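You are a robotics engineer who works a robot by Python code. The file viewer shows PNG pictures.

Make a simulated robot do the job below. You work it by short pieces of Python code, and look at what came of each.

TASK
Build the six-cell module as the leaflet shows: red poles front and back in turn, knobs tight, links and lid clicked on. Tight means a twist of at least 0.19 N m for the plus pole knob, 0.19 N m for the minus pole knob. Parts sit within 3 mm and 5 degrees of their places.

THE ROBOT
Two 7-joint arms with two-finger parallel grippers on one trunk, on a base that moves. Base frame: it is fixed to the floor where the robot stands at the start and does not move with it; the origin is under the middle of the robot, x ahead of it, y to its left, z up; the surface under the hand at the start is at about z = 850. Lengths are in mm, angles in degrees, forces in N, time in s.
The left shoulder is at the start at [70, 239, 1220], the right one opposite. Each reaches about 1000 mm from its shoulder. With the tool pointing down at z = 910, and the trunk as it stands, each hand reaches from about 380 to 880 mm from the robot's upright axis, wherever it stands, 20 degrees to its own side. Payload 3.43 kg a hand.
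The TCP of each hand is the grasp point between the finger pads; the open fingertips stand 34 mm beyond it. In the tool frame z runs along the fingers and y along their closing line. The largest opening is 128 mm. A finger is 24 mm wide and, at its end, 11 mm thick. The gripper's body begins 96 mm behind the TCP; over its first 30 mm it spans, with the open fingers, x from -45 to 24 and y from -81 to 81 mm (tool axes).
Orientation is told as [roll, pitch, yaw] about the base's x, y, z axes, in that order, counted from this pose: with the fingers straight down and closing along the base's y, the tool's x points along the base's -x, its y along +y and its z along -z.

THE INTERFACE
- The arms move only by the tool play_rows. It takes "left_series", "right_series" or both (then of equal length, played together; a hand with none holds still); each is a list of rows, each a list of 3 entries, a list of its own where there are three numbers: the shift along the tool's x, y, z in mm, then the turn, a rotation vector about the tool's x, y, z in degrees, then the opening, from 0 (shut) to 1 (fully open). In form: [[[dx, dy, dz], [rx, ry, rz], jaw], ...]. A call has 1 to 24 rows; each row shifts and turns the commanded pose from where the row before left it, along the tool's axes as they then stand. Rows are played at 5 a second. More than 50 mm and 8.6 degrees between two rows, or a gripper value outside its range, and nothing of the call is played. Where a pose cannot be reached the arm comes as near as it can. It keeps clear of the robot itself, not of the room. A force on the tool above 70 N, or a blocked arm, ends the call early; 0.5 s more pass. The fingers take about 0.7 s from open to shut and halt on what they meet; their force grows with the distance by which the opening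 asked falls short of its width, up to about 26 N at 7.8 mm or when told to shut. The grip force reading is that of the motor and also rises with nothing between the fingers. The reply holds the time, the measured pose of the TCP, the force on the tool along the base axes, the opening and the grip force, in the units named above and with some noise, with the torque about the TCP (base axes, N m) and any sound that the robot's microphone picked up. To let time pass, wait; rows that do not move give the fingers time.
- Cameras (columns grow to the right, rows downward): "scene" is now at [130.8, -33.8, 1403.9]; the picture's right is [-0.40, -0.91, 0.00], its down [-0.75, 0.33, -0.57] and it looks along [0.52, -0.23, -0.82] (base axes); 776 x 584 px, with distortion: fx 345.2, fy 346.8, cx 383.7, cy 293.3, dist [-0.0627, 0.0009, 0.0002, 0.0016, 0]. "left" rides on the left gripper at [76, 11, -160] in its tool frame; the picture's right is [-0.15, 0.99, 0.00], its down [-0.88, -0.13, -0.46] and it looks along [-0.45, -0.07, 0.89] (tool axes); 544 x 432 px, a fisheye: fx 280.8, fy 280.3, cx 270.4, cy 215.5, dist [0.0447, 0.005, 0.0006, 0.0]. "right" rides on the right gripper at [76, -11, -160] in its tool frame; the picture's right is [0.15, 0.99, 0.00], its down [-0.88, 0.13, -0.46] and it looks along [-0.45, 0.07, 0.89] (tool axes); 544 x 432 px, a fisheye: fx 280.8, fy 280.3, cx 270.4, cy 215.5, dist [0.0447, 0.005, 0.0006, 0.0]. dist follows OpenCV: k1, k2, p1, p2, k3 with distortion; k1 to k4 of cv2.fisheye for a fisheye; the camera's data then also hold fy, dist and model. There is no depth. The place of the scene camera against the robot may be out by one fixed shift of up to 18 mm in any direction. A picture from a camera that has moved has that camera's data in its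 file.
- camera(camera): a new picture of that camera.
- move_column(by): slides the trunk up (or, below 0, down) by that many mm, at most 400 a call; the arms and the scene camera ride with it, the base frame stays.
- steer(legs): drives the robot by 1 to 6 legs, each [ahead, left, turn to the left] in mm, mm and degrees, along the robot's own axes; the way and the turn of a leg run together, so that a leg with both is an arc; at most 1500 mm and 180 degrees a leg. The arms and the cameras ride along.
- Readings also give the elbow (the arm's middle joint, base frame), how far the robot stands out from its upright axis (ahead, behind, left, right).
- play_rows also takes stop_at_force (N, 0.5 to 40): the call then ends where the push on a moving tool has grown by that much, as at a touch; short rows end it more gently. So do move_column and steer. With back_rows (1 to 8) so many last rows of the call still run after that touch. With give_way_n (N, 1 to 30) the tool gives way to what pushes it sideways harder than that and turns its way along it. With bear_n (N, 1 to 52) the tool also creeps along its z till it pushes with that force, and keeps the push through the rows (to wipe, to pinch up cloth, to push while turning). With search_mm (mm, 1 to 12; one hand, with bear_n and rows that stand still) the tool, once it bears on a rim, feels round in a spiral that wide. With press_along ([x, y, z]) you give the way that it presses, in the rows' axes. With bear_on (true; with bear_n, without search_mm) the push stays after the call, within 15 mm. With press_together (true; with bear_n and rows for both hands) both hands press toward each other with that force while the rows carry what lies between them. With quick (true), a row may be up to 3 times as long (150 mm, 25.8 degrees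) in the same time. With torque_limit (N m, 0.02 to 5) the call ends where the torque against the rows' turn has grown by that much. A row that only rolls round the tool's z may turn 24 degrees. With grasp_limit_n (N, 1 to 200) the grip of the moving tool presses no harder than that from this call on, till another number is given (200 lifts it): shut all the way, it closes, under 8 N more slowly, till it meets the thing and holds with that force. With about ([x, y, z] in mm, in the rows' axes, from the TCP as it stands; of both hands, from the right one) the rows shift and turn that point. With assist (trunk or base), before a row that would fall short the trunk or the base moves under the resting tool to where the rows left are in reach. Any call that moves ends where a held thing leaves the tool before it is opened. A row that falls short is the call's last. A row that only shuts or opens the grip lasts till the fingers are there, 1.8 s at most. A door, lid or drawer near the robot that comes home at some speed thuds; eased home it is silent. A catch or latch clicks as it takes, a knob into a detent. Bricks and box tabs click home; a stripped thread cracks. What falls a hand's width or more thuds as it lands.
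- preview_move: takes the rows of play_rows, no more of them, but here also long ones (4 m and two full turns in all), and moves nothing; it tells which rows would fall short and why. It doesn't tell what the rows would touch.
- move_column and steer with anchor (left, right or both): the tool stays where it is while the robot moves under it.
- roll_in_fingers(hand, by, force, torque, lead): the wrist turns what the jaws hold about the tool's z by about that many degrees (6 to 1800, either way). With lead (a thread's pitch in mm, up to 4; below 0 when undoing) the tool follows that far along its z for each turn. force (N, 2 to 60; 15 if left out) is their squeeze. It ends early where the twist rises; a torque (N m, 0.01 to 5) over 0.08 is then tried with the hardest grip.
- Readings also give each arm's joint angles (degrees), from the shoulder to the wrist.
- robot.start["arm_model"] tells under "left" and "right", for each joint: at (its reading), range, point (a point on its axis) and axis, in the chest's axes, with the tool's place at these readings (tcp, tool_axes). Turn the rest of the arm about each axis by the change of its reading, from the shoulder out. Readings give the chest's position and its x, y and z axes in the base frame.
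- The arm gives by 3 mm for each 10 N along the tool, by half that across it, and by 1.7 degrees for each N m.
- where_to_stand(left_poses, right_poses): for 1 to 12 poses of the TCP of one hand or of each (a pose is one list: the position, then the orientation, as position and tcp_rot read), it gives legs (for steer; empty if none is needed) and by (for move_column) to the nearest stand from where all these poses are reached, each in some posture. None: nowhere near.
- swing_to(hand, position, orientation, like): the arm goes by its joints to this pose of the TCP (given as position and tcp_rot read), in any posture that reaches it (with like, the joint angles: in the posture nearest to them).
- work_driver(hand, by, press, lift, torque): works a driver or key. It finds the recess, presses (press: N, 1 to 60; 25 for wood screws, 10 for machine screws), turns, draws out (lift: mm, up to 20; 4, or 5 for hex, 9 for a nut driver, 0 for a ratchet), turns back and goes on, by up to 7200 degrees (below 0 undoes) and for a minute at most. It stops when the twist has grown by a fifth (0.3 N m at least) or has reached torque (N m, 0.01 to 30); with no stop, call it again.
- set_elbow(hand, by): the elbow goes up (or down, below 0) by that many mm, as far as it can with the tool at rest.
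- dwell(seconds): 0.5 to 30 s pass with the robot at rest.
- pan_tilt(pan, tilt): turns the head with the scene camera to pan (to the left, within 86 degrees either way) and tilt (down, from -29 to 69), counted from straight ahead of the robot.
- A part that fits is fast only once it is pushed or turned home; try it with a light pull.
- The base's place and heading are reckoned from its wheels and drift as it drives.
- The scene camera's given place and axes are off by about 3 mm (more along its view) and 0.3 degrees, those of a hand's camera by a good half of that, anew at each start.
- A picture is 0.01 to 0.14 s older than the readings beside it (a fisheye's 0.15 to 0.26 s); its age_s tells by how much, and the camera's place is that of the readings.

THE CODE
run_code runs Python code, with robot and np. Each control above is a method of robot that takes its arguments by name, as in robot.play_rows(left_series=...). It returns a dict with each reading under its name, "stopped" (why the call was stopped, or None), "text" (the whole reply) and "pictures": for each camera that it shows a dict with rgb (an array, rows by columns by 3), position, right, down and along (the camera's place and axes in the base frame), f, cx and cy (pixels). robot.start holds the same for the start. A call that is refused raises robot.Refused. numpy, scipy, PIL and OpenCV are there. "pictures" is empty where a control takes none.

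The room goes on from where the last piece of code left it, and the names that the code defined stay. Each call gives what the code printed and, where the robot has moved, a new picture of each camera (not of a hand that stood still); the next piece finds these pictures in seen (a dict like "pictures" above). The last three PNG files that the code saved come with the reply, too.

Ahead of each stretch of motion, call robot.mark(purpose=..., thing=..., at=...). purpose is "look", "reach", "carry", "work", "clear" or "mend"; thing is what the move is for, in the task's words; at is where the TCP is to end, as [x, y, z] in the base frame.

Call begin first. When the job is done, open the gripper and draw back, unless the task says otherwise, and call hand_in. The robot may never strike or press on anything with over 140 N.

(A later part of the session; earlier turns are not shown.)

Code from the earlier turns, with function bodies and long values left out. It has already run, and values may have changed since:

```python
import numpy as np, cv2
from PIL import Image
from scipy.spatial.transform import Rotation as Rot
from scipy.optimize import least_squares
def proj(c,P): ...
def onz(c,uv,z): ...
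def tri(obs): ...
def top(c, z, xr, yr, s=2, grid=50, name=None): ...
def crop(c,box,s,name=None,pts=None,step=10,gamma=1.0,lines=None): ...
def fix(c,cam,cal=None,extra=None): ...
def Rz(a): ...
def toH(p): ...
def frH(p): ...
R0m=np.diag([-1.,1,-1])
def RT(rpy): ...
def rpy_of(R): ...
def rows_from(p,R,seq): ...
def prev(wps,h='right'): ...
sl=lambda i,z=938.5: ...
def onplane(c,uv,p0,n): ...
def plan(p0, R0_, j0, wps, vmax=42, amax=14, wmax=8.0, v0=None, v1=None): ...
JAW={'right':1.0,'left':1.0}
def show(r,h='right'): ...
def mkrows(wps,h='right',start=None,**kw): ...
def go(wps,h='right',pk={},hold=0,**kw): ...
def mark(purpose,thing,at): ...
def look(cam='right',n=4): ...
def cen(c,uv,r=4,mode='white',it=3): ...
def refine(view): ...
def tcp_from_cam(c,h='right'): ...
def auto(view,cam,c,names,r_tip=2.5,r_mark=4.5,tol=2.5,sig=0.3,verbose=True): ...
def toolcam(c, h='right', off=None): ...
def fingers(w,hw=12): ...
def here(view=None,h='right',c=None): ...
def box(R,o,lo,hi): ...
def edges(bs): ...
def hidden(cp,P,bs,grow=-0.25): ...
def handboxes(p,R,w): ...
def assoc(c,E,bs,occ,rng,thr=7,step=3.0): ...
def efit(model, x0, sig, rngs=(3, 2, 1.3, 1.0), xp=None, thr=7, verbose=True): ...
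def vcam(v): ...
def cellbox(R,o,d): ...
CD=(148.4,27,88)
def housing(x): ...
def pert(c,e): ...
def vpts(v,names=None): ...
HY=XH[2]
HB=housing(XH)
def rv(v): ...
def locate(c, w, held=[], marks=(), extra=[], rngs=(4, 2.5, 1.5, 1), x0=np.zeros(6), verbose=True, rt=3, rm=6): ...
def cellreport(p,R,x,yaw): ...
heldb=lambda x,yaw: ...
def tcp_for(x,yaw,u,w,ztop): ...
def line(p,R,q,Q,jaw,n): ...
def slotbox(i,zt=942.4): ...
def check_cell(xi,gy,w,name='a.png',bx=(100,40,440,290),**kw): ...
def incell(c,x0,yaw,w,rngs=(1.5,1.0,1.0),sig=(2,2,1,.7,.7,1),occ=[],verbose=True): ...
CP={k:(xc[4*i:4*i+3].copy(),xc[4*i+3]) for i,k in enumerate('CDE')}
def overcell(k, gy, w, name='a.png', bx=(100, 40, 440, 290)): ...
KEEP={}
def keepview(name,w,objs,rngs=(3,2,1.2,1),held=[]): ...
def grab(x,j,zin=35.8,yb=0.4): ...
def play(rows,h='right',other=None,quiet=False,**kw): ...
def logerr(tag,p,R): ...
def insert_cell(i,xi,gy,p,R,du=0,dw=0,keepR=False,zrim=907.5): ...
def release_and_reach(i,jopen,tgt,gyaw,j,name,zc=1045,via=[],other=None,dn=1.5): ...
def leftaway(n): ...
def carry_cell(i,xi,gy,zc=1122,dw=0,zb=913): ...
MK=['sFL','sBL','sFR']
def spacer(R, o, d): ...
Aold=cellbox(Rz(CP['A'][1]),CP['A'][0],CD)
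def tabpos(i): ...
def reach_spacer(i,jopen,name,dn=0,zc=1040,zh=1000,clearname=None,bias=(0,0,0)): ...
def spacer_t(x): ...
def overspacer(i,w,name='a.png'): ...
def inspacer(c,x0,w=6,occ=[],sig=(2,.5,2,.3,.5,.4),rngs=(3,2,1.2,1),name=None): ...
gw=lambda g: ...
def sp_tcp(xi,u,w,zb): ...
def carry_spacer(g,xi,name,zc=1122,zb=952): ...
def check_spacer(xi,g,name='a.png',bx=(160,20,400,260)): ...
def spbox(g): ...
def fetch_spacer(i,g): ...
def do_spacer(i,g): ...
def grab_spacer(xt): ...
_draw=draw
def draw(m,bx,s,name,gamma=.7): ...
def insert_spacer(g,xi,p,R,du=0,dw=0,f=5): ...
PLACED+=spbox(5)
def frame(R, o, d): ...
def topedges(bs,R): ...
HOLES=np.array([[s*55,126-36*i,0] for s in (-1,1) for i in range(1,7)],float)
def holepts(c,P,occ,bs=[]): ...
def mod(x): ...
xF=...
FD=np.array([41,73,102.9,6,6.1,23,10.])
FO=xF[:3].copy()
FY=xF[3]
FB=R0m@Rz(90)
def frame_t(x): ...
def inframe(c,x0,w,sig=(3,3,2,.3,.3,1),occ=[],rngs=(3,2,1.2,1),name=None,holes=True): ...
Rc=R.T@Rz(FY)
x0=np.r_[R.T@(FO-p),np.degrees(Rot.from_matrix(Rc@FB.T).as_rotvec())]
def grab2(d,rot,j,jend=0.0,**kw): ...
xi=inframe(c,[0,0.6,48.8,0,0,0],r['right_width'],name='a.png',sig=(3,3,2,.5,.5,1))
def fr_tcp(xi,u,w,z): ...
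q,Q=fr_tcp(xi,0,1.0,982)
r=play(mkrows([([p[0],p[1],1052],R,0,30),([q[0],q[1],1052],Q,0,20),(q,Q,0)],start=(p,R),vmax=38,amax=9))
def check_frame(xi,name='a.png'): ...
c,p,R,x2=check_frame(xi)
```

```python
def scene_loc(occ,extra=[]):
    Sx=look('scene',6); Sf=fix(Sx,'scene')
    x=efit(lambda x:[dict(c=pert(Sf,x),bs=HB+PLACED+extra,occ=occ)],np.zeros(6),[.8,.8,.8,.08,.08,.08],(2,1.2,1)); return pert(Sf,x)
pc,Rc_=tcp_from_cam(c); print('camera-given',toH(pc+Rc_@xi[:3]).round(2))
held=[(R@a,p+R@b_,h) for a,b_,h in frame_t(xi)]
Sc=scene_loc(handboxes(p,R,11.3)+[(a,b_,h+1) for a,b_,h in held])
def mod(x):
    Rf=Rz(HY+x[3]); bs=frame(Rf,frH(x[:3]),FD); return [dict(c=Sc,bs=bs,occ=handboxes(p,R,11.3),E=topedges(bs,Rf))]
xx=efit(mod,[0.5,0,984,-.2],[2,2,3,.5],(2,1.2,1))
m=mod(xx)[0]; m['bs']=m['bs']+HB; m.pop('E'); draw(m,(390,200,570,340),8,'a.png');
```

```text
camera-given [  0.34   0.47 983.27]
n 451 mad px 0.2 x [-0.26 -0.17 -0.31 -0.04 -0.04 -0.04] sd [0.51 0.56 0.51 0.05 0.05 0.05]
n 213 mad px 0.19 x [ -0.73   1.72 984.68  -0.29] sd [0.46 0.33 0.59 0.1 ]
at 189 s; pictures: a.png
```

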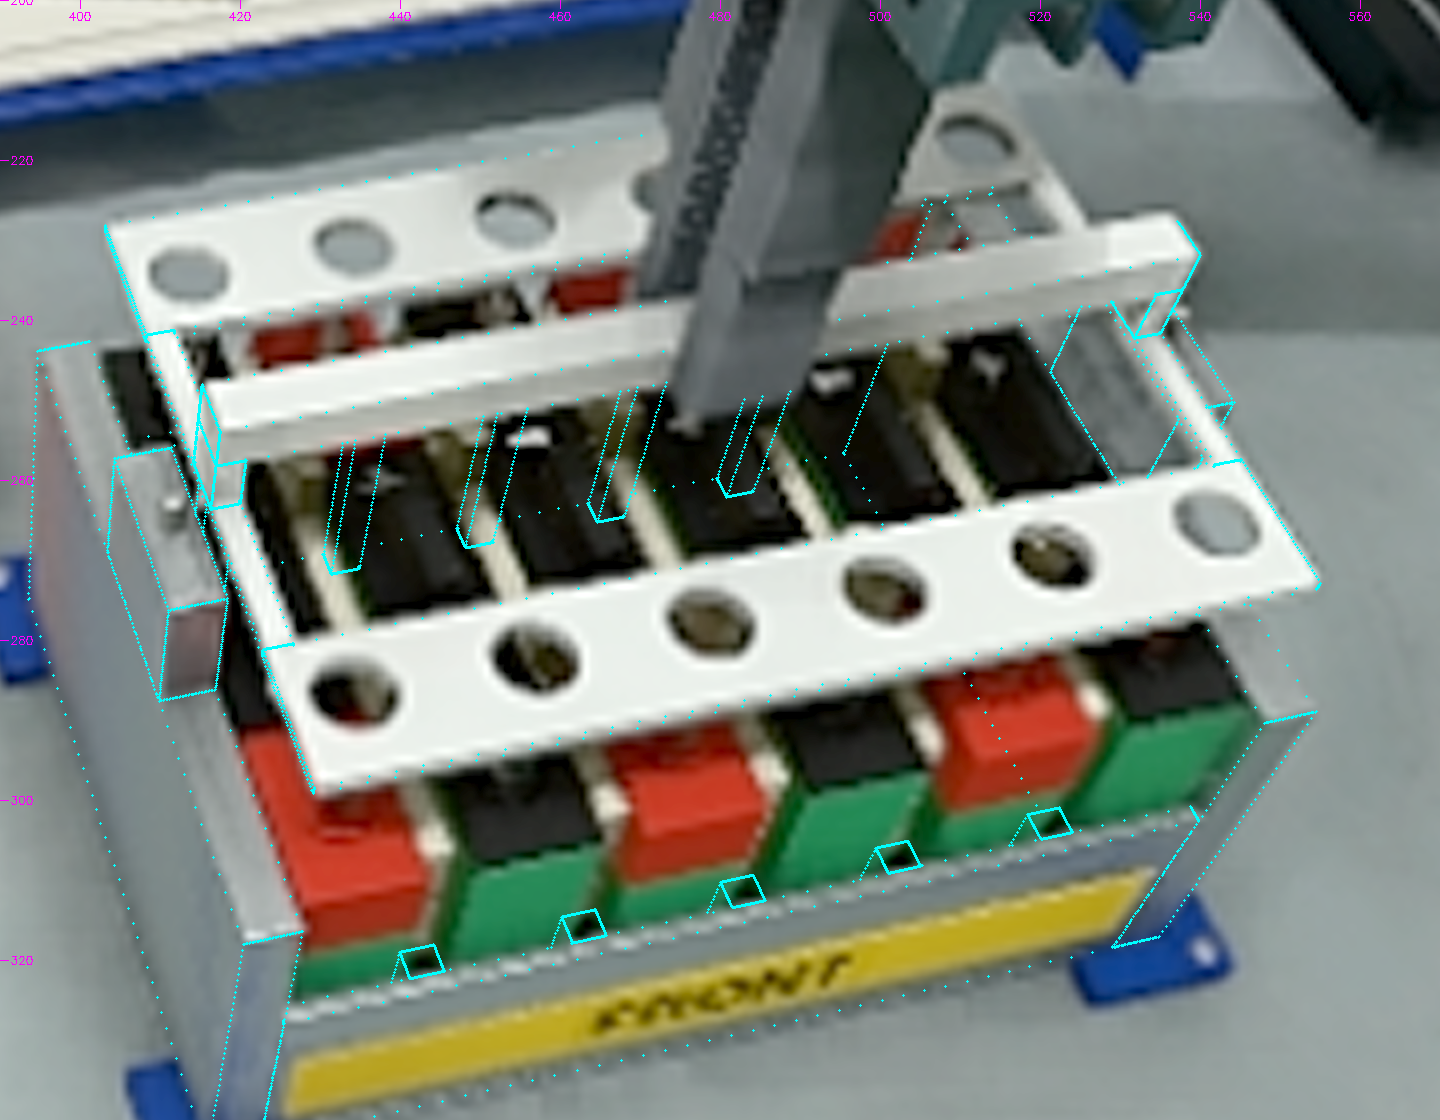

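```python
o=frH([0.6,0.5,984.3]); p=o-R@xi[:3]
q1,Q=fr_tcp(xi,0,0,980); q2,_=fr_tcp(xi,0,0,941)
r=play(rows_from(p,R,line(p,R,q1,Q,0,1)+line(q1,Q,q2,Q,0,10)),stop_at_force=6)
c,p,R,x2=check_frame(xi)
```

```text
t 192.0 pos [417.1, -323.6, 997.0] rot [0.4, -0.1, -100.3] F [1.4, 0.4, -0.7] M [0.0, -0.05, 0.03] w 11.2 g 26.1 stop stopped in row 11 (right hand): the force on the tool changed by as much as was asked; the commanded pose now lies on the row's line, as far along as the tool got
    right joints allow a turn about the tool's z of: [180.0, -160.0] | stopped in row 11 (right hand): the force on the tool changed by as much as was asked; the commanded pose now lies on the row's line, as far along as the tool got
n 363 mad px 0.38 x [ 0.11  1.24 -2.22 -0.08 -0.06 -0.09] sd [0.39 0.27 0.18 0.07 0.09 0.07]
n 406 mad px 0.11 x [ 0.57  0.49 47.62  0.21  0.19 -0.04] sd [0.06 0.03 0.13 0.08 0.13 0.03]
frame [  0.09  -0.61 950.37] rpy [ 0.19 -0.02 -0.01]
frame [  0.13  -0.55 950.3 ] rpy [ 0.21 -0.25 -0.14]
at 192 s; pictures: scene, right, a.png
```

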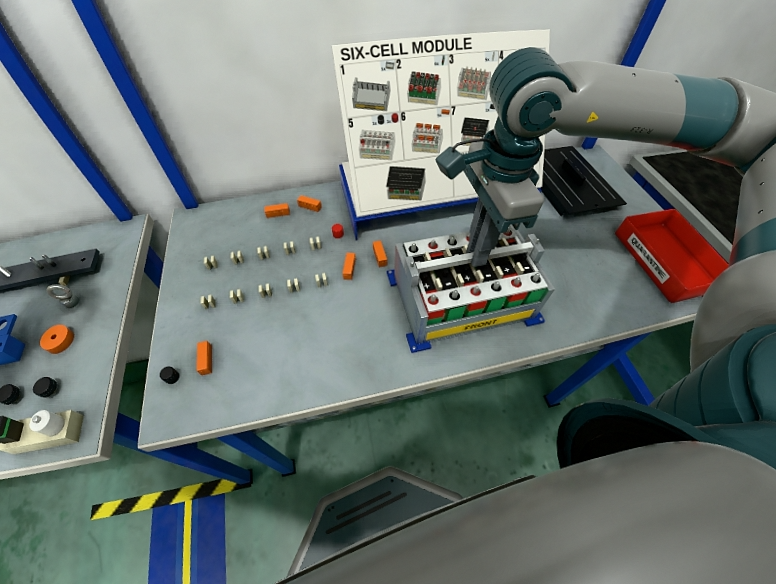

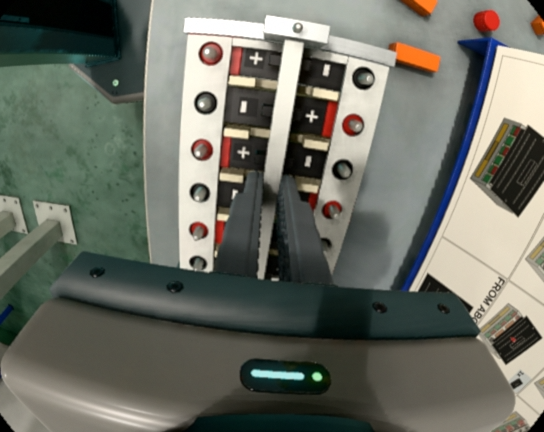

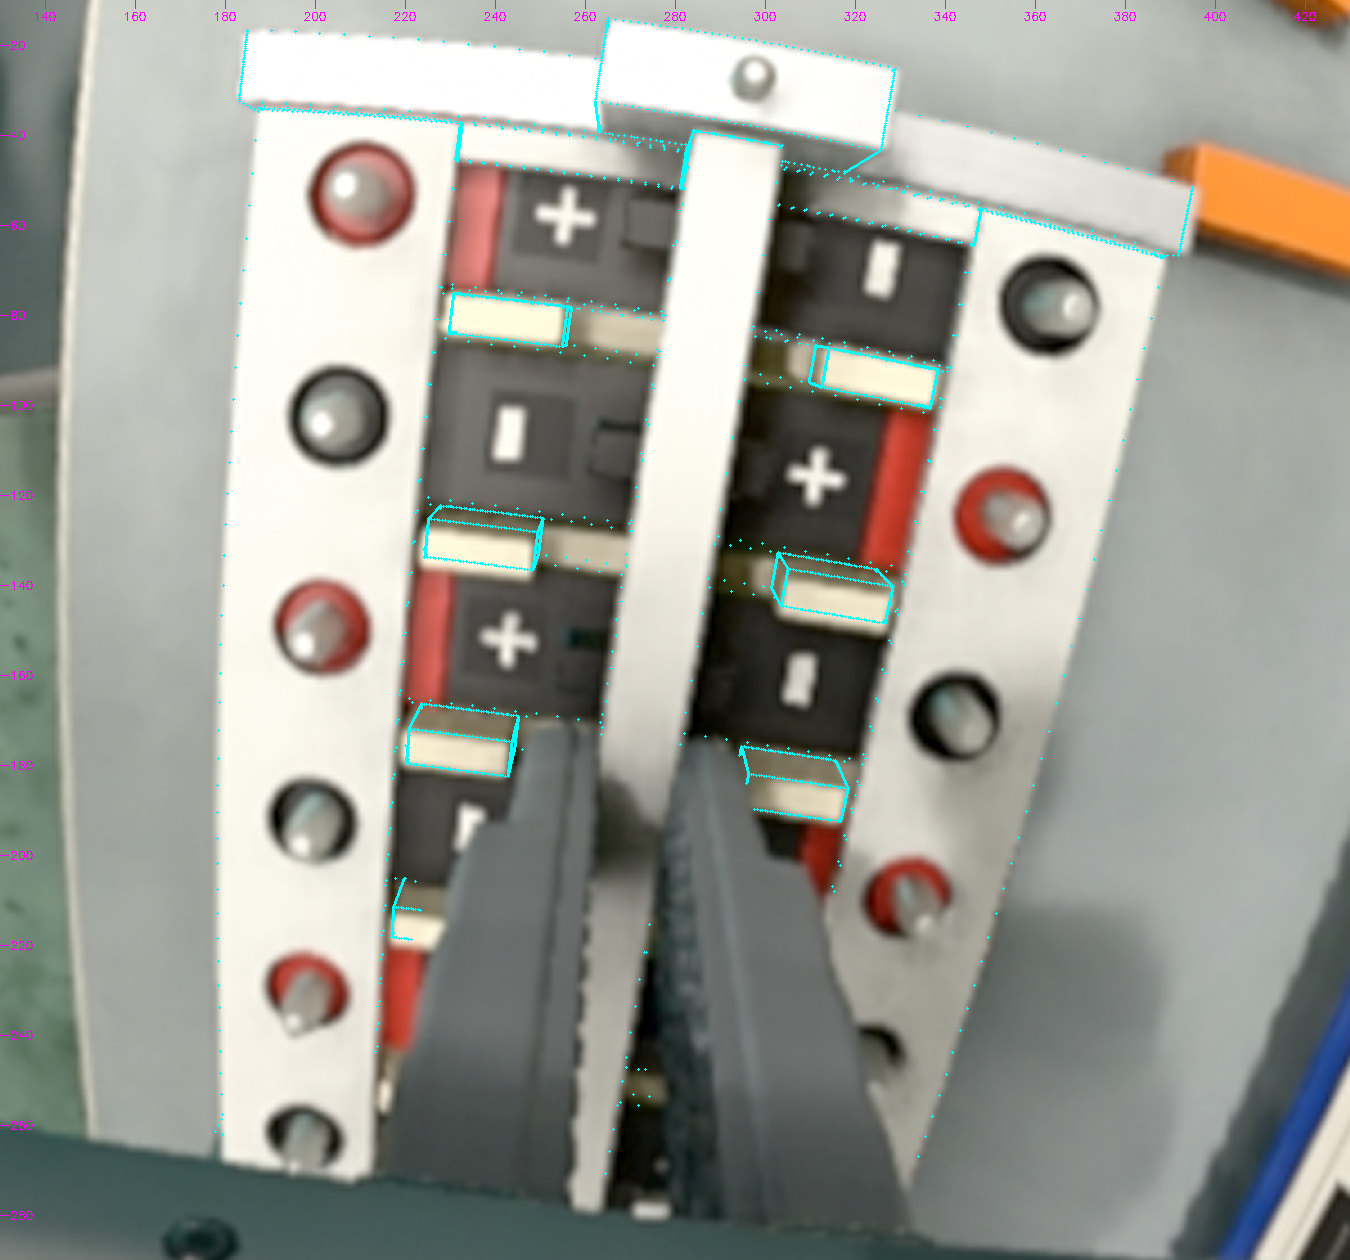

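```python
print(list(KEEP))
ksp=[k for k in KEEP if k.startswith('sp') and '_' in k]
def tile(ims,n):
    h=max(i.shape[0] for i in ims);w=max(i.shape[1] for i in ims); ims=[np.pad(i,((0,h-i.shape[0]),(0,w-i.shape[1]),(0,0))) for i in ims]
    while len(ims)%n: ims.append(np.zeros_like(ims[0]))
    return np.vstack([np.hstack(ims[i:i+n]) for i in range(0,len(ims),n)])
def around(c,P,half,s,**kw):
    u=proj(c,P).round().astype(int); return crop(c,(u[0]-half,u[1]-half,u[0]+half,u[1]+half),s,**kw)
ims=[around(c_,[473.5,216,860],22,9,gamma=.6) for c_ in (KEEP['atD'][0],vcam('R2'),vcam('S4'))]+[around(c_,[668,-152,860],22,9,gamma=.8) for c_ in (KEEP[ksp[0]][0],KEEP[ksp[1]][0],vcam('S4'))]
Image.fromarray(tile(ims,3)).save('a.png')
ims=[around(c_,P,36,5.5,gamma=.9) for c_,P in ((KEEP['atD'][0],[478,152,860]),(vcam('S4'),[478,152,860]),(KEEP[ksp[0]][0],[565,-215,860]),(KEEP['atA'][0],[785,-45,860]),(KEEP['atA'][0],[765,-125,860]),(KEEP[ksp[1]][0],[785,-45,860]))]
Image.fromarray(tile(ims,3)).save('b.png')
```

```text
['overC', 'atC', 'overA', 'atA', 'in4', 'overD', 'atD', 'hover5', 'in5', 'overF', 'atF', 'sp4_11', 'sp3_12', 'sp2_13', 'sp1_14', 'sp0_15', 'sp5', 'atframe']
at 192 s; pictures: a.png, b.png
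```

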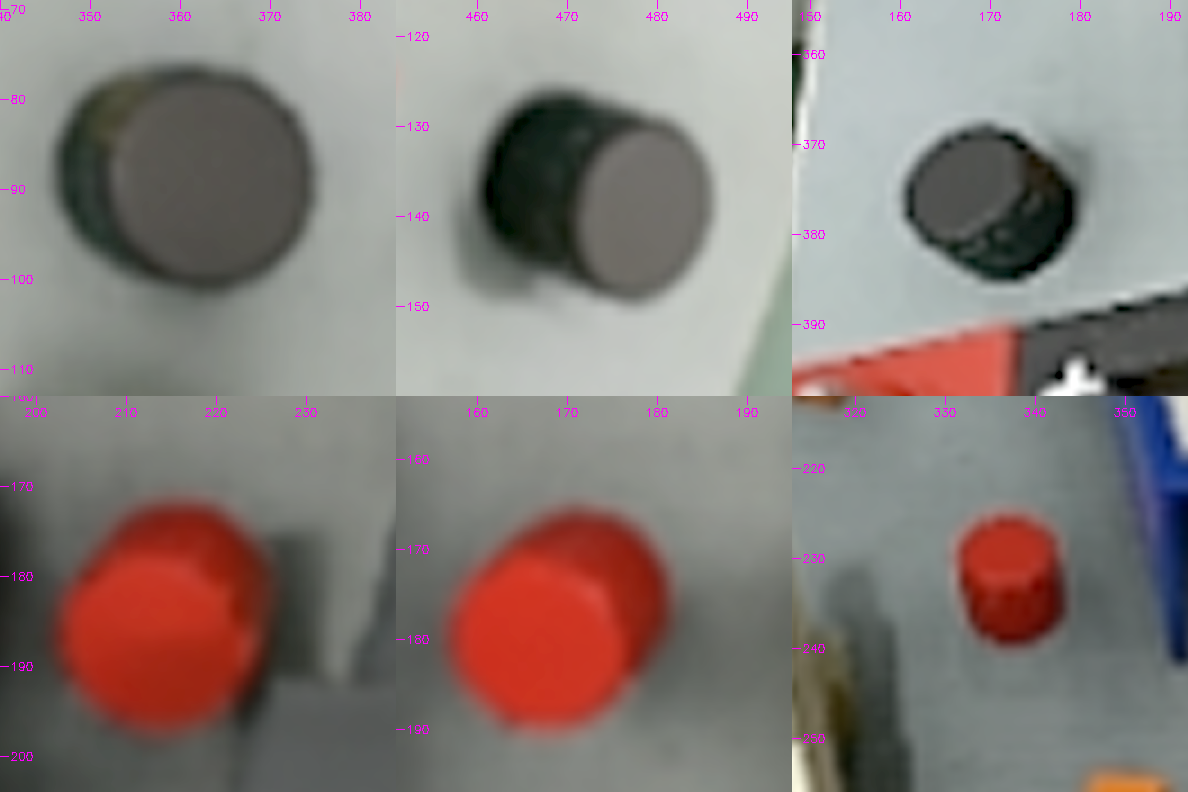

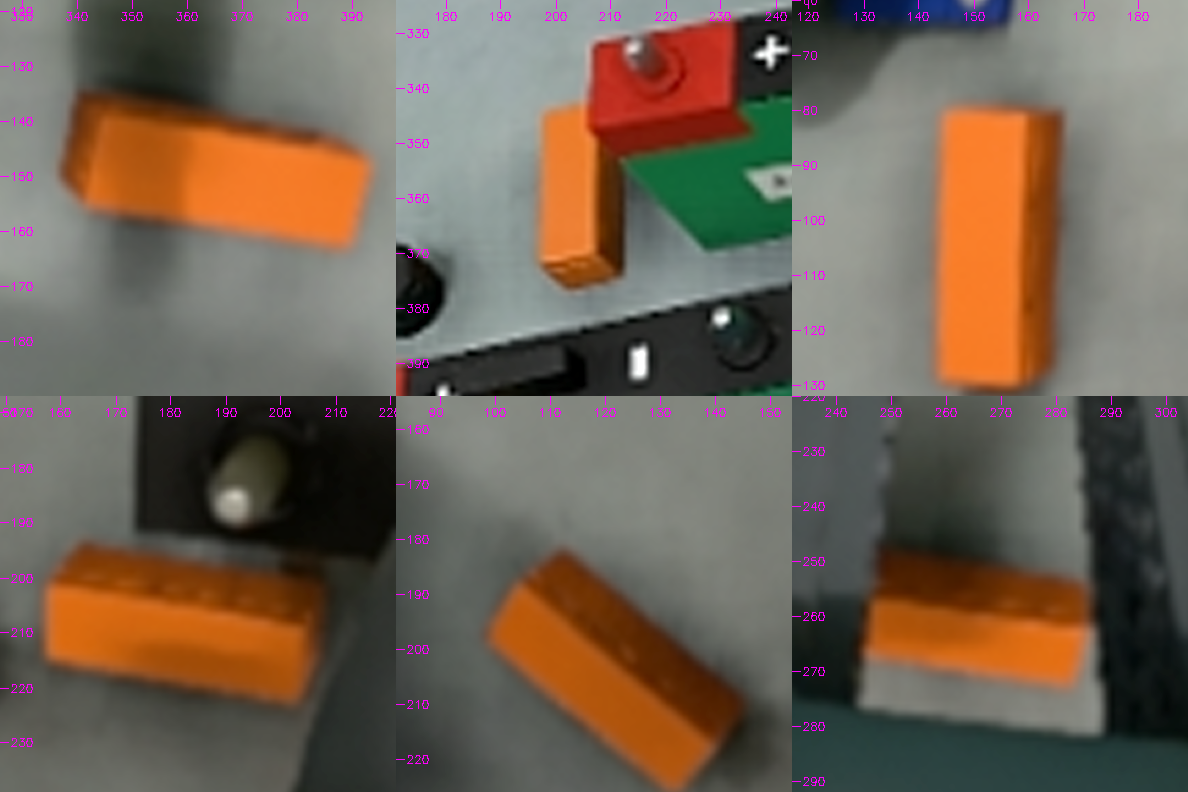

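```python
TH=np.arange(48)*np.pi/24; DIR=np.c_[np.cos(TH),np.sin(TH)]
def outline(c,P,kind,margin=8):
    u=proj(c,P); lo=np.floor(u.min(0)-margin).astype(int); hi=np.ceil(u.max(0)+margin).astype(int); H_,W_=c['rgb'].shape[:2]
    if lo.min()<-margin+2 or hi[0]>W_+margin-3 or hi[1]>H_+margin-3: return None
    s=6; M=np.array([[1/s,0,lo[0]],[0,1/s,lo[1]]]); im=cv2.warpAffine(c['rgb'].astype(np.float32),M,tuple(((hi-lo)*s).tolist()),flags=cv2.INTER_CUBIC|cv2.WARP_INVERSE_MAP,borderMode=cv2.BORDER_REPLICATE)
    if kind=='red': g=(im[...,0]-im[...,1])/(im.sum(2)/3+60)
    elif kind=='orange': g=(im[...,0]-im[...,2])/(im.sum(2)/3+60)
    else: g=-im.mean(2)
    ctr=((u.mean(0)-lo)*s).astype(int); hull=np.zeros(g.shape,np.uint8); cv2.fillConvexPoly(hull,cv2.convexHull(((u-lo)*s).astype(np.int32)),1)
    inner=cv2.erode(hull,np.ones((19,19)))>0; outer=cv2.dilate(hull,np.ones((37,37)))==0
    a=np.percentile(g[inner],15 if kind=='dark' else 30); b=np.median(g[outer])
    if kind=='dark': b=np.percentile(g[outer],70); t=(a+b)/2
    else: t=(a+b)/2
    n,lab=cv2.connectedComponents((g>t).astype(np.uint8)); l=lab[ctr[1],ctr[0]]
    if l==0: return None
    yy,xx=np.nonzero(lab==l); return (np.c_[xx,yy]/s+lo)@DIR.T
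def cylpts(R,o,r,h): 
    a=np.arange(48)*np.pi/24; ring=np.c_[r*np.cos(a),r*np.sin(a),np.zeros(48)]; return np.r_[ring,ring-[0,0,h]]@R.T+o
def boxpts(R,o,d): return np.array([[sx*d[0]/2,sy*d[1]/2,-sz*d[2]] for sx in(-1,1) for sy in(-1,1) for sz in(0,1)])@R.T+o
def sfit(views,ptsf,x0,sig,kind,verbose=True):
    x0=np.array(x0,float); obs=[]
    for c_,occ in views:
        P=ptsf(x0)
        if hidden(np.array(c_['position']),P,occ,2).any(): continue
        o=outline(c_,P,kind)
        if o is not None: obs.append((c_,o.max(0)))
    f=lambda x:np.r_[np.concatenate([((proj(c_,ptsf(x))@DIR.T).max(0)-h)/1.0 for c_,h in obs]),(x-x0)/np.array(sig)]
    s=least_squares(f,x0,loss='soft_l1'); r=f(s.x)[:48*len(obs)].reshape(-1,48)
    if verbose: print(len(obs),'views',s.x.round(2),'rms',np.sqrt((r**2).mean(1)).round(2))
    return s.x
Cold=cellbox(Rz(CP['C'][1]),CP['C'][0],CD); Dold=cellbox(Rz(CP['D'][1]),CP['D'][0],CD)
vk=[KEEP['atD'],KEEP['overD'],(vcam('R2'),[]),(vcam('R1'),[]),(Sc,[]),(vcam('L0'),[]),KEEP[ksp[0]]]
KB=sfit(vk,lambda x:cylpts(np.eye(3),x[:3],x[3],x[4]),[473.5,216,867.4,12,20],[3,3,3,2,4],'dark')
vr=[KEEP[k] for k in ksp[:3]]+[(Sc,[]),(vcam('R4'),[]),(vcam('R0'),[]),KEEP['in4']]
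KR=sfit(vr,lambda x:cylpts(np.eye(3),x[:3],x[3],x[4]),[668,-152,867.4,12,20],[3,3,3,2,4],'red')
L0s={'L1':((480,152),-4),'L2':((570,-146),-27),'L3':((572,-215),-8),'L4':((787,-45),80),'L5':((768,-122),45)}
allv=[KEEP[k] for k in ('atD','overD','atC','overC','overF','atF','hover5','in4')]+[KEEP[k] for k in ksp]+[(KEEP[k][0],KEEP[k][1]+Aold) for k in('atA','overA')]+[(Sc,[]),(vcam('R4'),[])]
for k,(xy,a) in L0s.items():
    im=top(Sc,865,(xy[0]-50,xy[0]+50),(xy[1]-50,xy[1]+50),3,grid=10); L0s[k]=(xy,a,im)
Image.fromarray(tile([v[2] for v in L0s.values()],5)).save('a.png')
```

```text
7 views [474.87 216.48 865.82  13.52  18.45] rms [1.8  0.86 1.29 1.19 0.79 1.68 1.13]
5 views [ 672.38 -158.    868.95   12.24   19.49] rms [0.59 0.43 0.24 0.38 0.44]
at 192 s; pictures: a.png
```

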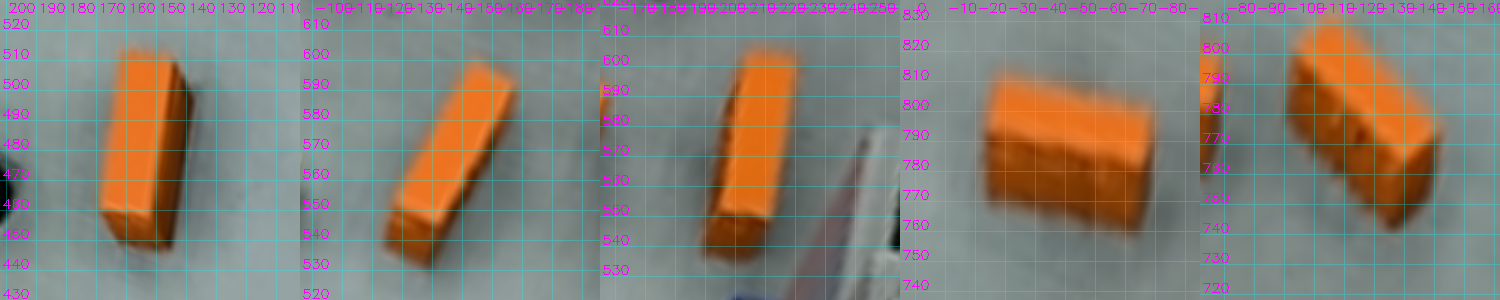

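```python
LK={}
for k,(x_,y_,a) in {'L1':(484,156,-6),'L2':(575,-147,-28),'L3':(581,-216,-9),'L4':(794,-48,78),'L5':(785,-119,46)}.items():
    x=[x_,y_,868,a,55,18,20]
    for it in range(2): x=sfit(allv,lambda x:boxpts(Rz(x[3]),x[:3],x[4:7]),x,[3,3,3,4,3,2,3],'orange',verbose=it==1)
    LK[k]=x
KB=np.array([473.7,215.9,868.5,12.1,20])
```

```text
6 views [482.7  155.9  866.72  -8.7   53.31  16.91  15.83] rms [1.12 0.5  0.6  0.58 0.6  0.41]
10 views [ 570.3  -146.87  866.99  -29.49   52.63   16.56   16.74] rms [0.35 0.43 0.49 0.69 0.58 0.46 0.83 0.61 0.23 0.34]
12 views [ 575.33 -216.64  867.11   -9.92   52.33   16.21   17.04] rms [0.44 0.42 4.13 3.89 0.78 0.72 0.55 0.82 1.4  1.37 0.29 0.5 ]
2 views [793.23 -50.88 868.38  77.29  51.34  15.49  18.36] rms [0.25 0.23]
5 views [ 784.39 -125.78  867.     42.97   52.22   16.85   16.76] rms [0.47 0.49 0.53 0.42 0.66]
at 192 s; pictures: none, as the robot has not moved
```

```python
print('knob',toH(KR[:3]).round(1),{k:toH(v[:3]).round(0).tolist() for k,v in LK.items()})
A=crop(Sc,(325,30,385,250),5.2,gamma=.8,step=20)
B=crop(KEEP['atA'][0],(0,90,110,270),6,gamma=.7,step=20)
Image.fromarray(tile([A,B],2)).save('a.png')
p,R=here()
bs=[box(R,p,(-45,-62,-126),(24,62,-96)),box(R,p,(-40,-75,-175),(40,75,-126))]
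_draw(dict(c=Sc,bs=[(a,b-p+here(c=c)[0],h) for a,b,h in bs]),(430,20,600,240),5,None)
Sc2=scene_loc(handboxes(p,R,11.3)+[(R@a,p+R@b_,h+1) for a,b_,h in frame_t(xi)])
A=draw(dict(c=Sc2,bs=bs),(425,60,585,240),6,None)
p0,R0_=here('R0'); B=draw(dict(c=vcam('S0'),bs=[box(R0_,p0,(-45,-62,-126),(24,62,-96))]),(400,0,600,100),4.8,None)
Image.fromarray(np.vstack([A,B])).save('b.png')
```

```text
knob [220.3 208.3 869. ] {'L1': [-23.0, 483.0, 867.0], 'L2': [118.0, 201.0, 867.0], 'L3': [135.0, 133.0, 867.0], 'L4': [320.0, 335.0, 868.0], 'L5': [325.0, 260.0, 867.0]}
n 348 mad px 0.22 x [-0.33 -0.25 -0.38 -0.02 -0.03 -0.01] sd [0.53 0.57 0.56 0.06 0.05 0.06]
at 192 s; pictures: a.png, b.png
```

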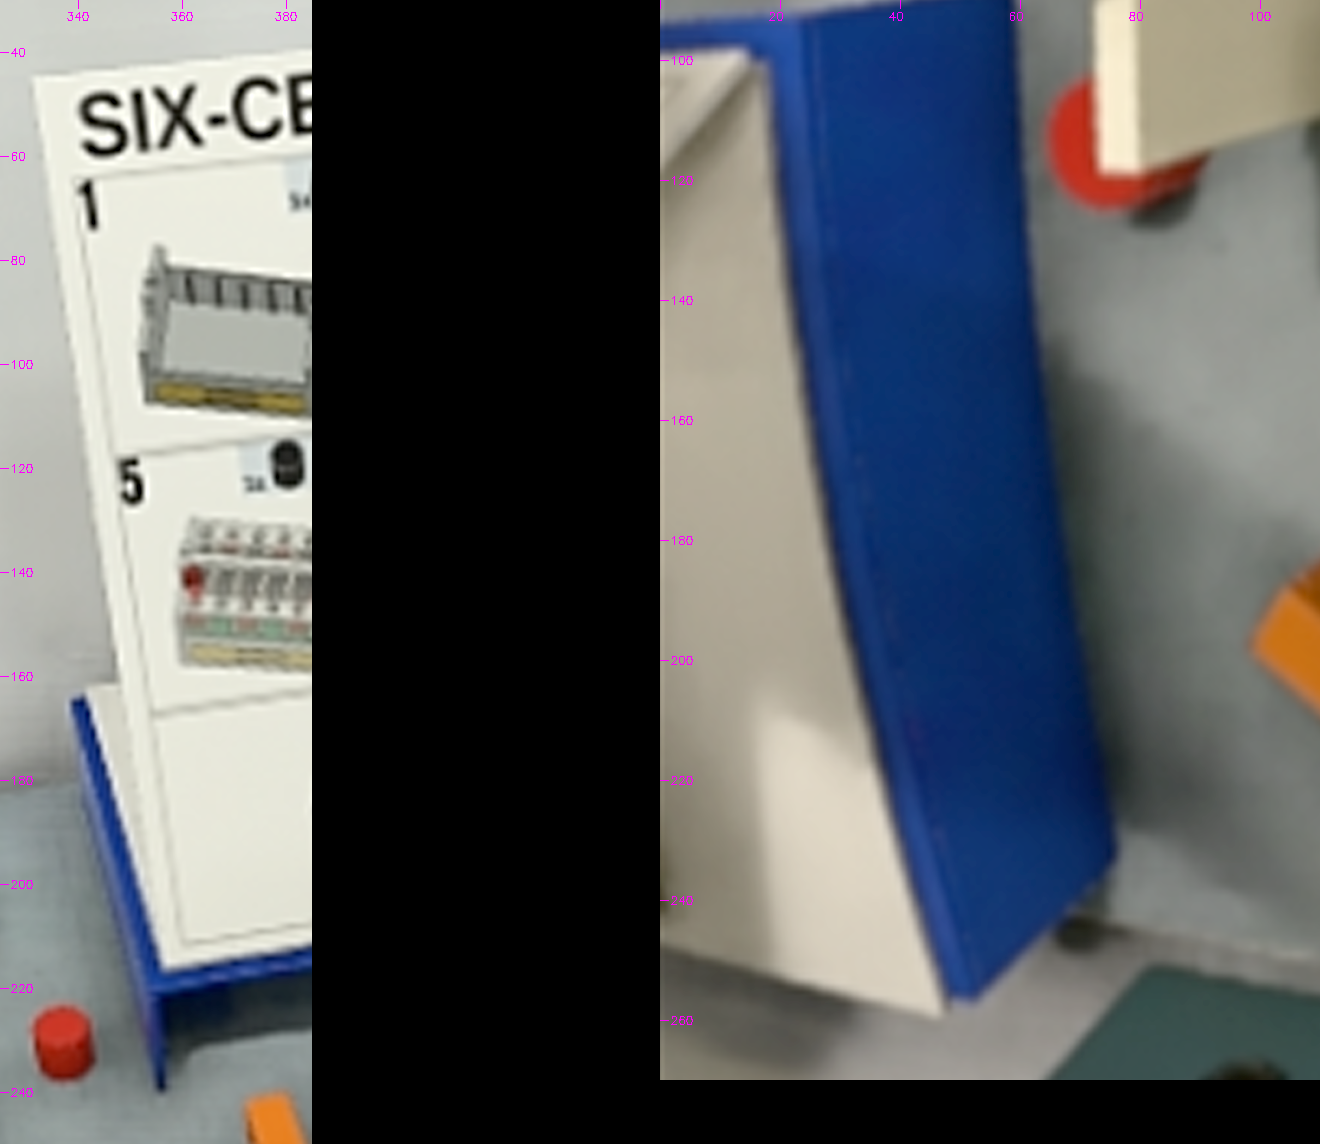

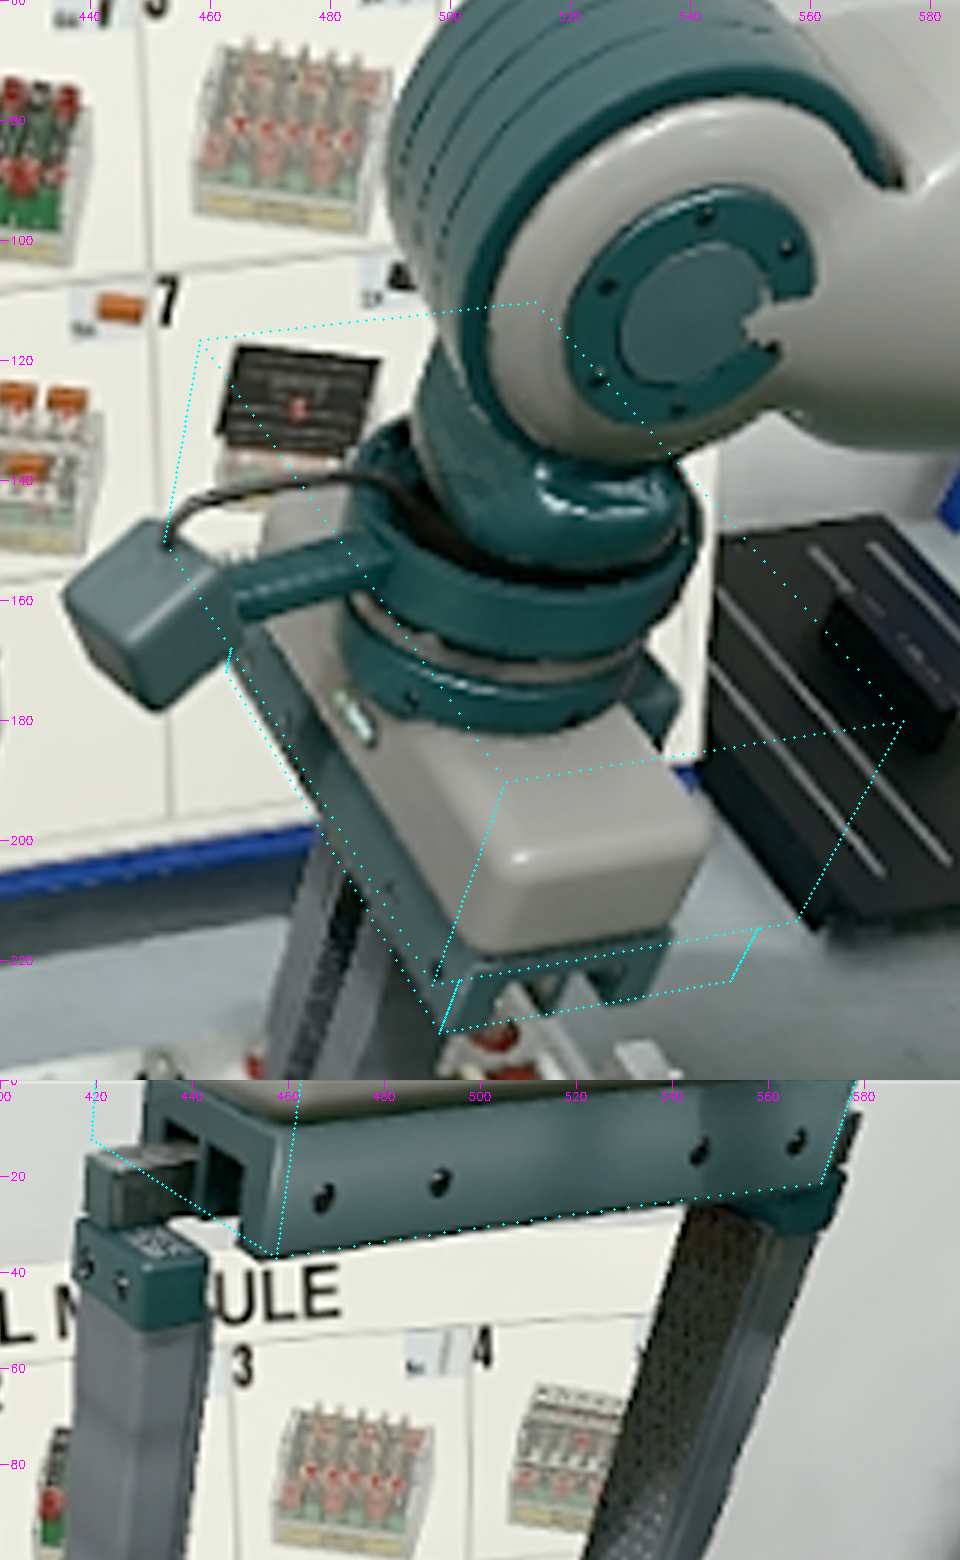

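```python
def studH(i,s): return np.array([s*55,126-36*i,959.6])
views=[KEEP[k] for k in ('in4','hover5','in5','overF','atF','sp5')]
nplaced={'in4':3,'hover5':4,'in5':4,'overF':5,'atF':5,'sp5':6}
cN,_,_=None,None,None
ctF=fix(c,'right')
STUD={}
for i in range(1,7):
    for s in (-1,1):
        P=frH(studH(i,s)); obs=[]
        for k,n in nplaced.items():
            c_,occ=KEEP[k]
            if i>n or hidden(np.array(c_['position']),P[None],occ+HB,2)[0]: continue
            u0=proj(c_,P)
            if not(8<u0[0]<536 and 8<u0[1]<424): continue
            u=cen(c_,cen(c_,u0,4),3.2)
            if np.abs(u-u0).max()<3.5: obs.append((c_,u))
        q=np.array([toH(onz(c_,u,959.8)) for c_,u in obs])
        t=toH(tri(obs)[0]).round(1) if len(obs)>2 else None
        print(i,s,len(obs),q.mean(0).round(2) if len(q) else None,q.std(0).round(2) if len(q) else None,t)
        STUD[i,s]=np.median(q,0) if len(q) else studH(i,s)
```

```text
1 -1 1 [-55.11  89.99 959.8 ] [0. 0. 0.] None
1 1 4 [ 54.97  90.11 959.8 ] [0.25 0.47 0.  ] [ 54.2  89.2 961.1]
2 -1 4 [-55.24  54.   959.8 ] [0.18 0.27 0.  ] [-55.2  53.6 960.6]
2 1 6 [ 54.74  54.8  959.8 ] [0.31 0.45 0.  ] [ 54.6  54.6 960.1]
3 -1 4 [-55.46  18.41 959.8 ] [0.16 0.26 0.  ] [-55.4  18.2 960.6]
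3 1 6 [ 54.5   18.59 959.8 ] [0.18 0.15 0.  ] [ 54.5  18.6 959.7]
4 -1 3 [-54.51 -17.56 959.8 ] [0.1  0.07 0.  ] [-54.5 -17.7 960.2]
4 1 3 [ 55.59 -17.87 959.8 ] [0.03 0.04 0.  ] [ 55.6 -17.9 959.9]
5 -1 1 [-55.03 -54.52 959.8 ] [0. 0. 0.] None
5 1 2 [ 55.13 -54.03 959.8 ] [0.02 0.04 0.  ] None
6 -1 1 [-54.66 -89.86 959.8 ] [0. 0. 0.] None
6 1 0 None None None
at 192 s; pictures: none, as the robot has not moved
```

```python
p,R=here(); mark('clear','hole frame',p+[0,0,40])
play([[[0,0,0.6],[0,0,0],0.0],[[0,0,0],[0,0,0],0.125]],quiet=True)
mark('reach','red knob',(KR[0],KR[1],896))
p,R=here()
r=play(mkrows([([p[0],p[1],1045],R,0.13,20),([KR[0],KR[1],1030],-98,0.3,45),([KR[0],KR[1],922],-98,0.3)],start=(p,R)))
def knob_in_tool(c,x0,kind,w,sig=(3,3,1.5),name='a.png',r=12.1,h=20.3):
    ct=toolcam(c); p,R=tcp_from_cam(c); Rk=R.T
    f=lambda x:cylpts(Rk,x[:3],r,h)
    x=sfit([(ct,[])],f,x0,sig,kind); 
    around(ct,x[:3],40,10,name=name,pts=f(x)[::3],gamma=.7); return x
c=look(); p,R=tcp_from_cam(c); x0=R.T@(KR[:3]-p); print(x0.round(2))
xt=knob_in_tool(c,x0,'red',38)
```

```text
t 196.7 pos [674.7, -156.8, 926.2] rot [0.2, -0.3, -98.0] F [0.1, 0.6, -0.1] M [0.01, 0.0, 0.0] w 38.7 g 0.1 stop None
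    right joints allow a turn about the tool's z of: [200.0, -140.0]
[ 1.15 -2.16 54.78]
1 views [-2.87 -1.83 56.02] rms [0.34]
at 197 s; pictures: scene, right, a.png
```

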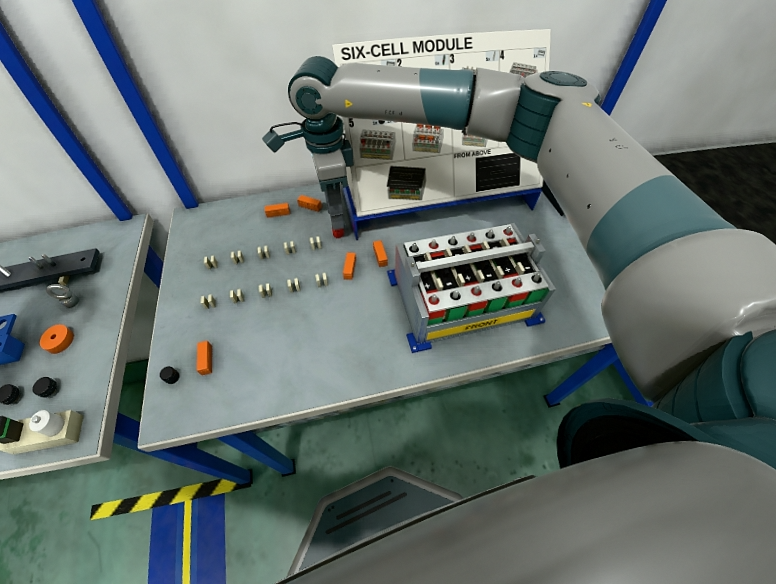

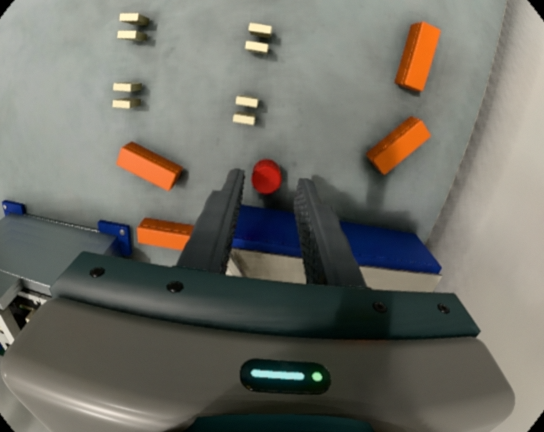

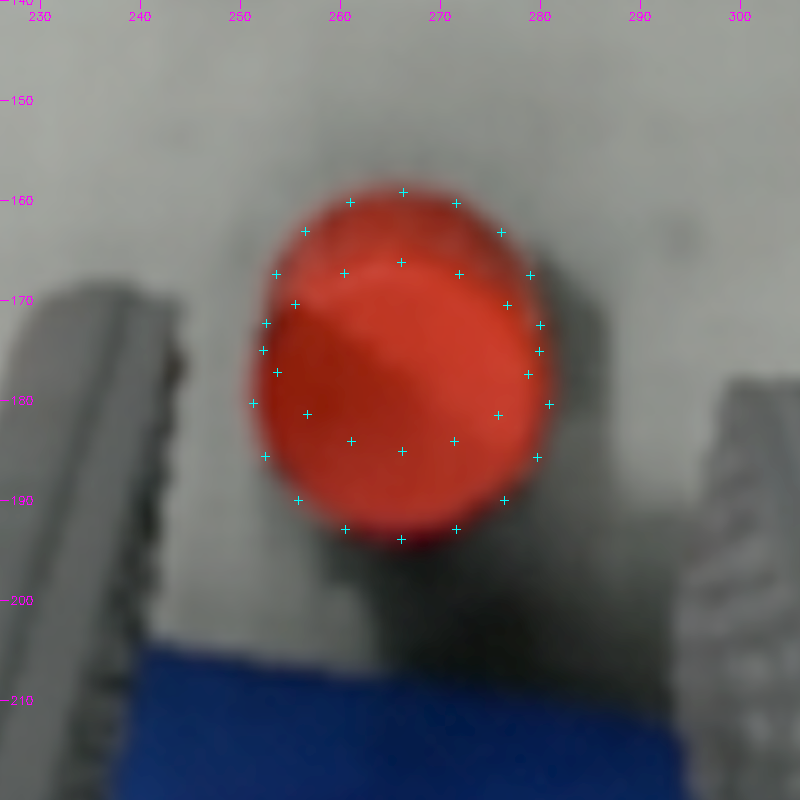

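```python
KEEP['overKR']=(fix(c,'right'),handboxes(p,R,38.7))
def down(d,rot,j):
    d=np.array(d,float);rot=np.array(rot,float)
    return play([[[d[0]*.6,d[1]*.6,d[2]*.3],(rot*.6).tolist(),(JAW['right']+j)/2],[[d[0]*.4,d[1]*.4,d[2]*.4],(rot*.4).tolist(),j],[[0,0,d[2]*.2],[0,0,0],j],[[0,0,d[2]*.1],[0,0,0],j]])
rot=np.degrees(Rot.from_matrix(R.T@RT([0,0,-98])).as_rotvec()); print(rot)
r=down([-2.2,-1.8,29.3],rot*.8,0.27)
c=look(); p,R=tcp_from_cam(c); print(R.T@(KR[:3]-p))
xt=knob_in_tool(c,[0,0.4,26.5],'red',34,sig=(3,3,1.0))
```

```text
[0.26712881 0.21850954 0.05586508]
t 197.9 pos [670.5, -160.0, 895.8] rot [0.2, -0.4, -98.0] F [-0.1, -0.6, -0.3] M [0.01, 0.02, 0.04] w 34.6 g 0.1 stop None
    right joints allow a turn about the tool's z of: [200.0, -140.0]
[ 2.7475665   1.21172141 26.4412656 ]
1 views [ 0.8   1.24 26.48] rms [0.45]
at 198 s; pictures: scene, right, a.png
```

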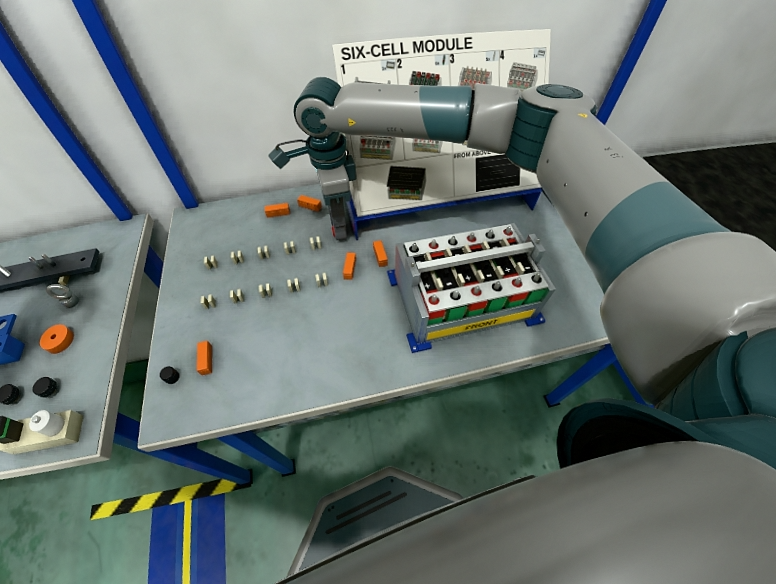

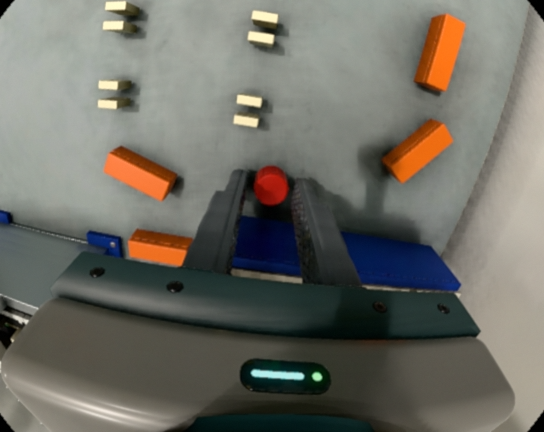

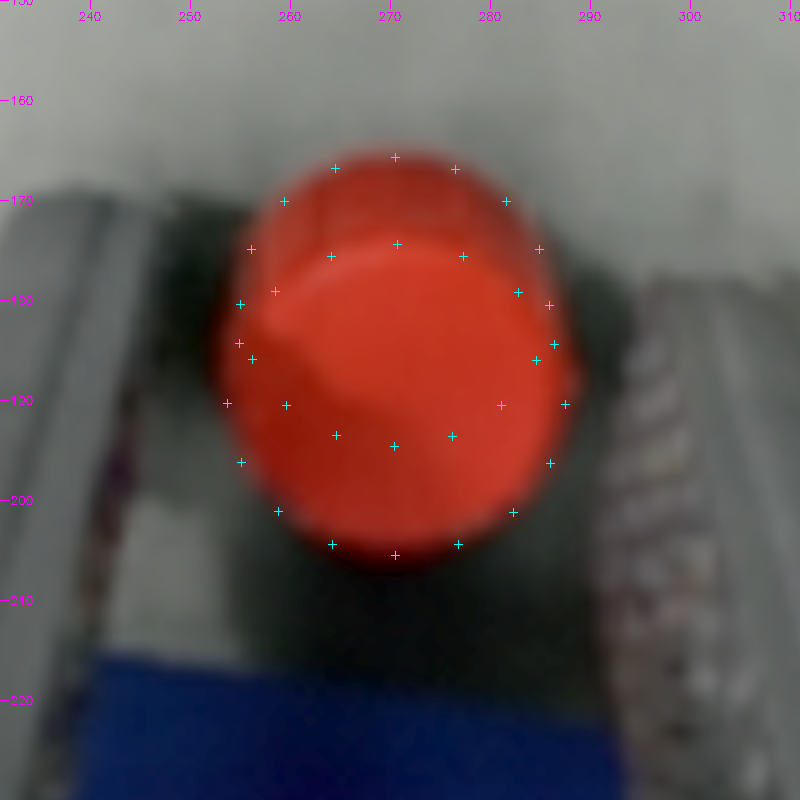

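```python
r=play([[[1.0,0.8,0],[0,0,0],0.23],[[0,0,0],[0,0,0],0.0]])
c=look(); p,R=tcp_from_cam(c); xk=knob_in_tool(c,[0,0.5,26.5],'red',24,sig=(3,3,0.7),name='b.png')
FRAMEB=[box(Rz(HY),frH([0.1,-0.5,947.6]),lo,hi) for lo,hi in [((-6.1,-103,13),(6.1,103,23))]+[x for s in(-1,1) for x in (((s*41,-103,-4),(s*73,103,0)),((-41,s*97,-4),(41,s*103,0)),((-6,s*97,0),(6,s*103,13)))]]
PLACED+=FRAMEB
T1=frH(STUD[1,-1]); mark('carry','red knob',(T1[0],T1[1],1004))
r=play(mkrows([([p[0],p[1],975],R,0,25),(frH([150,195,1045]),-85,0,40),([T1[0],T1[1],1045],50,0,15),([T1[0],T1[1],1014],50,0)],start=(p,R)))
held=[box(np.eye(3),xk,(-12,-12,0),(12,12,21))]
c=look(); p,R,m=locate(c,24,held,MK); print('knob',toH(p+R@xk).round(2),'tcp',toH(p).round(2),rpy_of(R).round(2),'stud',STUD[1,-1]); draw(m,(100,40,440,290),4.2,'a.png');
```

```text
t 198.6 pos [671.8, -158.7, 895.5] rot [-0.2, -0.1, -98.0] F [0.2, -0.7, -0.5] M [-0.02, -0.03, -0.02] w 22.7 g 26.0 stop None
    right joints allow a turn about the tool's z of: [200.0, -140.0]
1 views [ 0.43  0.84 26.85] rms [0.39]
t 201.6 pos [518.4, -183.6, 1046.5] rot [0.3, -0.2, -35.7] F [0.3, -0.3, 0.1] M [0.02, 0.0, -0.04] w 22.7 g 25.8 stop None
    right joints allow a turn about the tool's z of: [240.0, -100.0]
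t 204.8 pos [380.7, -224.3, 1014.1] rot [0.3, 0.0, 49.9] F [0.6, -0.1, 0.1] M [-0.05, -0.02, 0.02] w 22.7 g 25.7 stop None
    right joints allow a turn about the tool's z of: [0.0, 0.0]
n 1272 mad px 0.25 x [-1.68 -1.14 -1.17 -0.03 -0.24 -0.08] sd [0.16 0.22 0.14 0.05 0.04 0.03]
{'sFL': [0.2, 0.0]}
knob [-54.16  88.56 986.97] tcp [ -53.03   88.41 1013.81] [ 0.46 -0.   49.85] stud [-55.11032113  89.98953068 959.8       ]
at 205 s; pictures: scene, right, b.png, a.png
```

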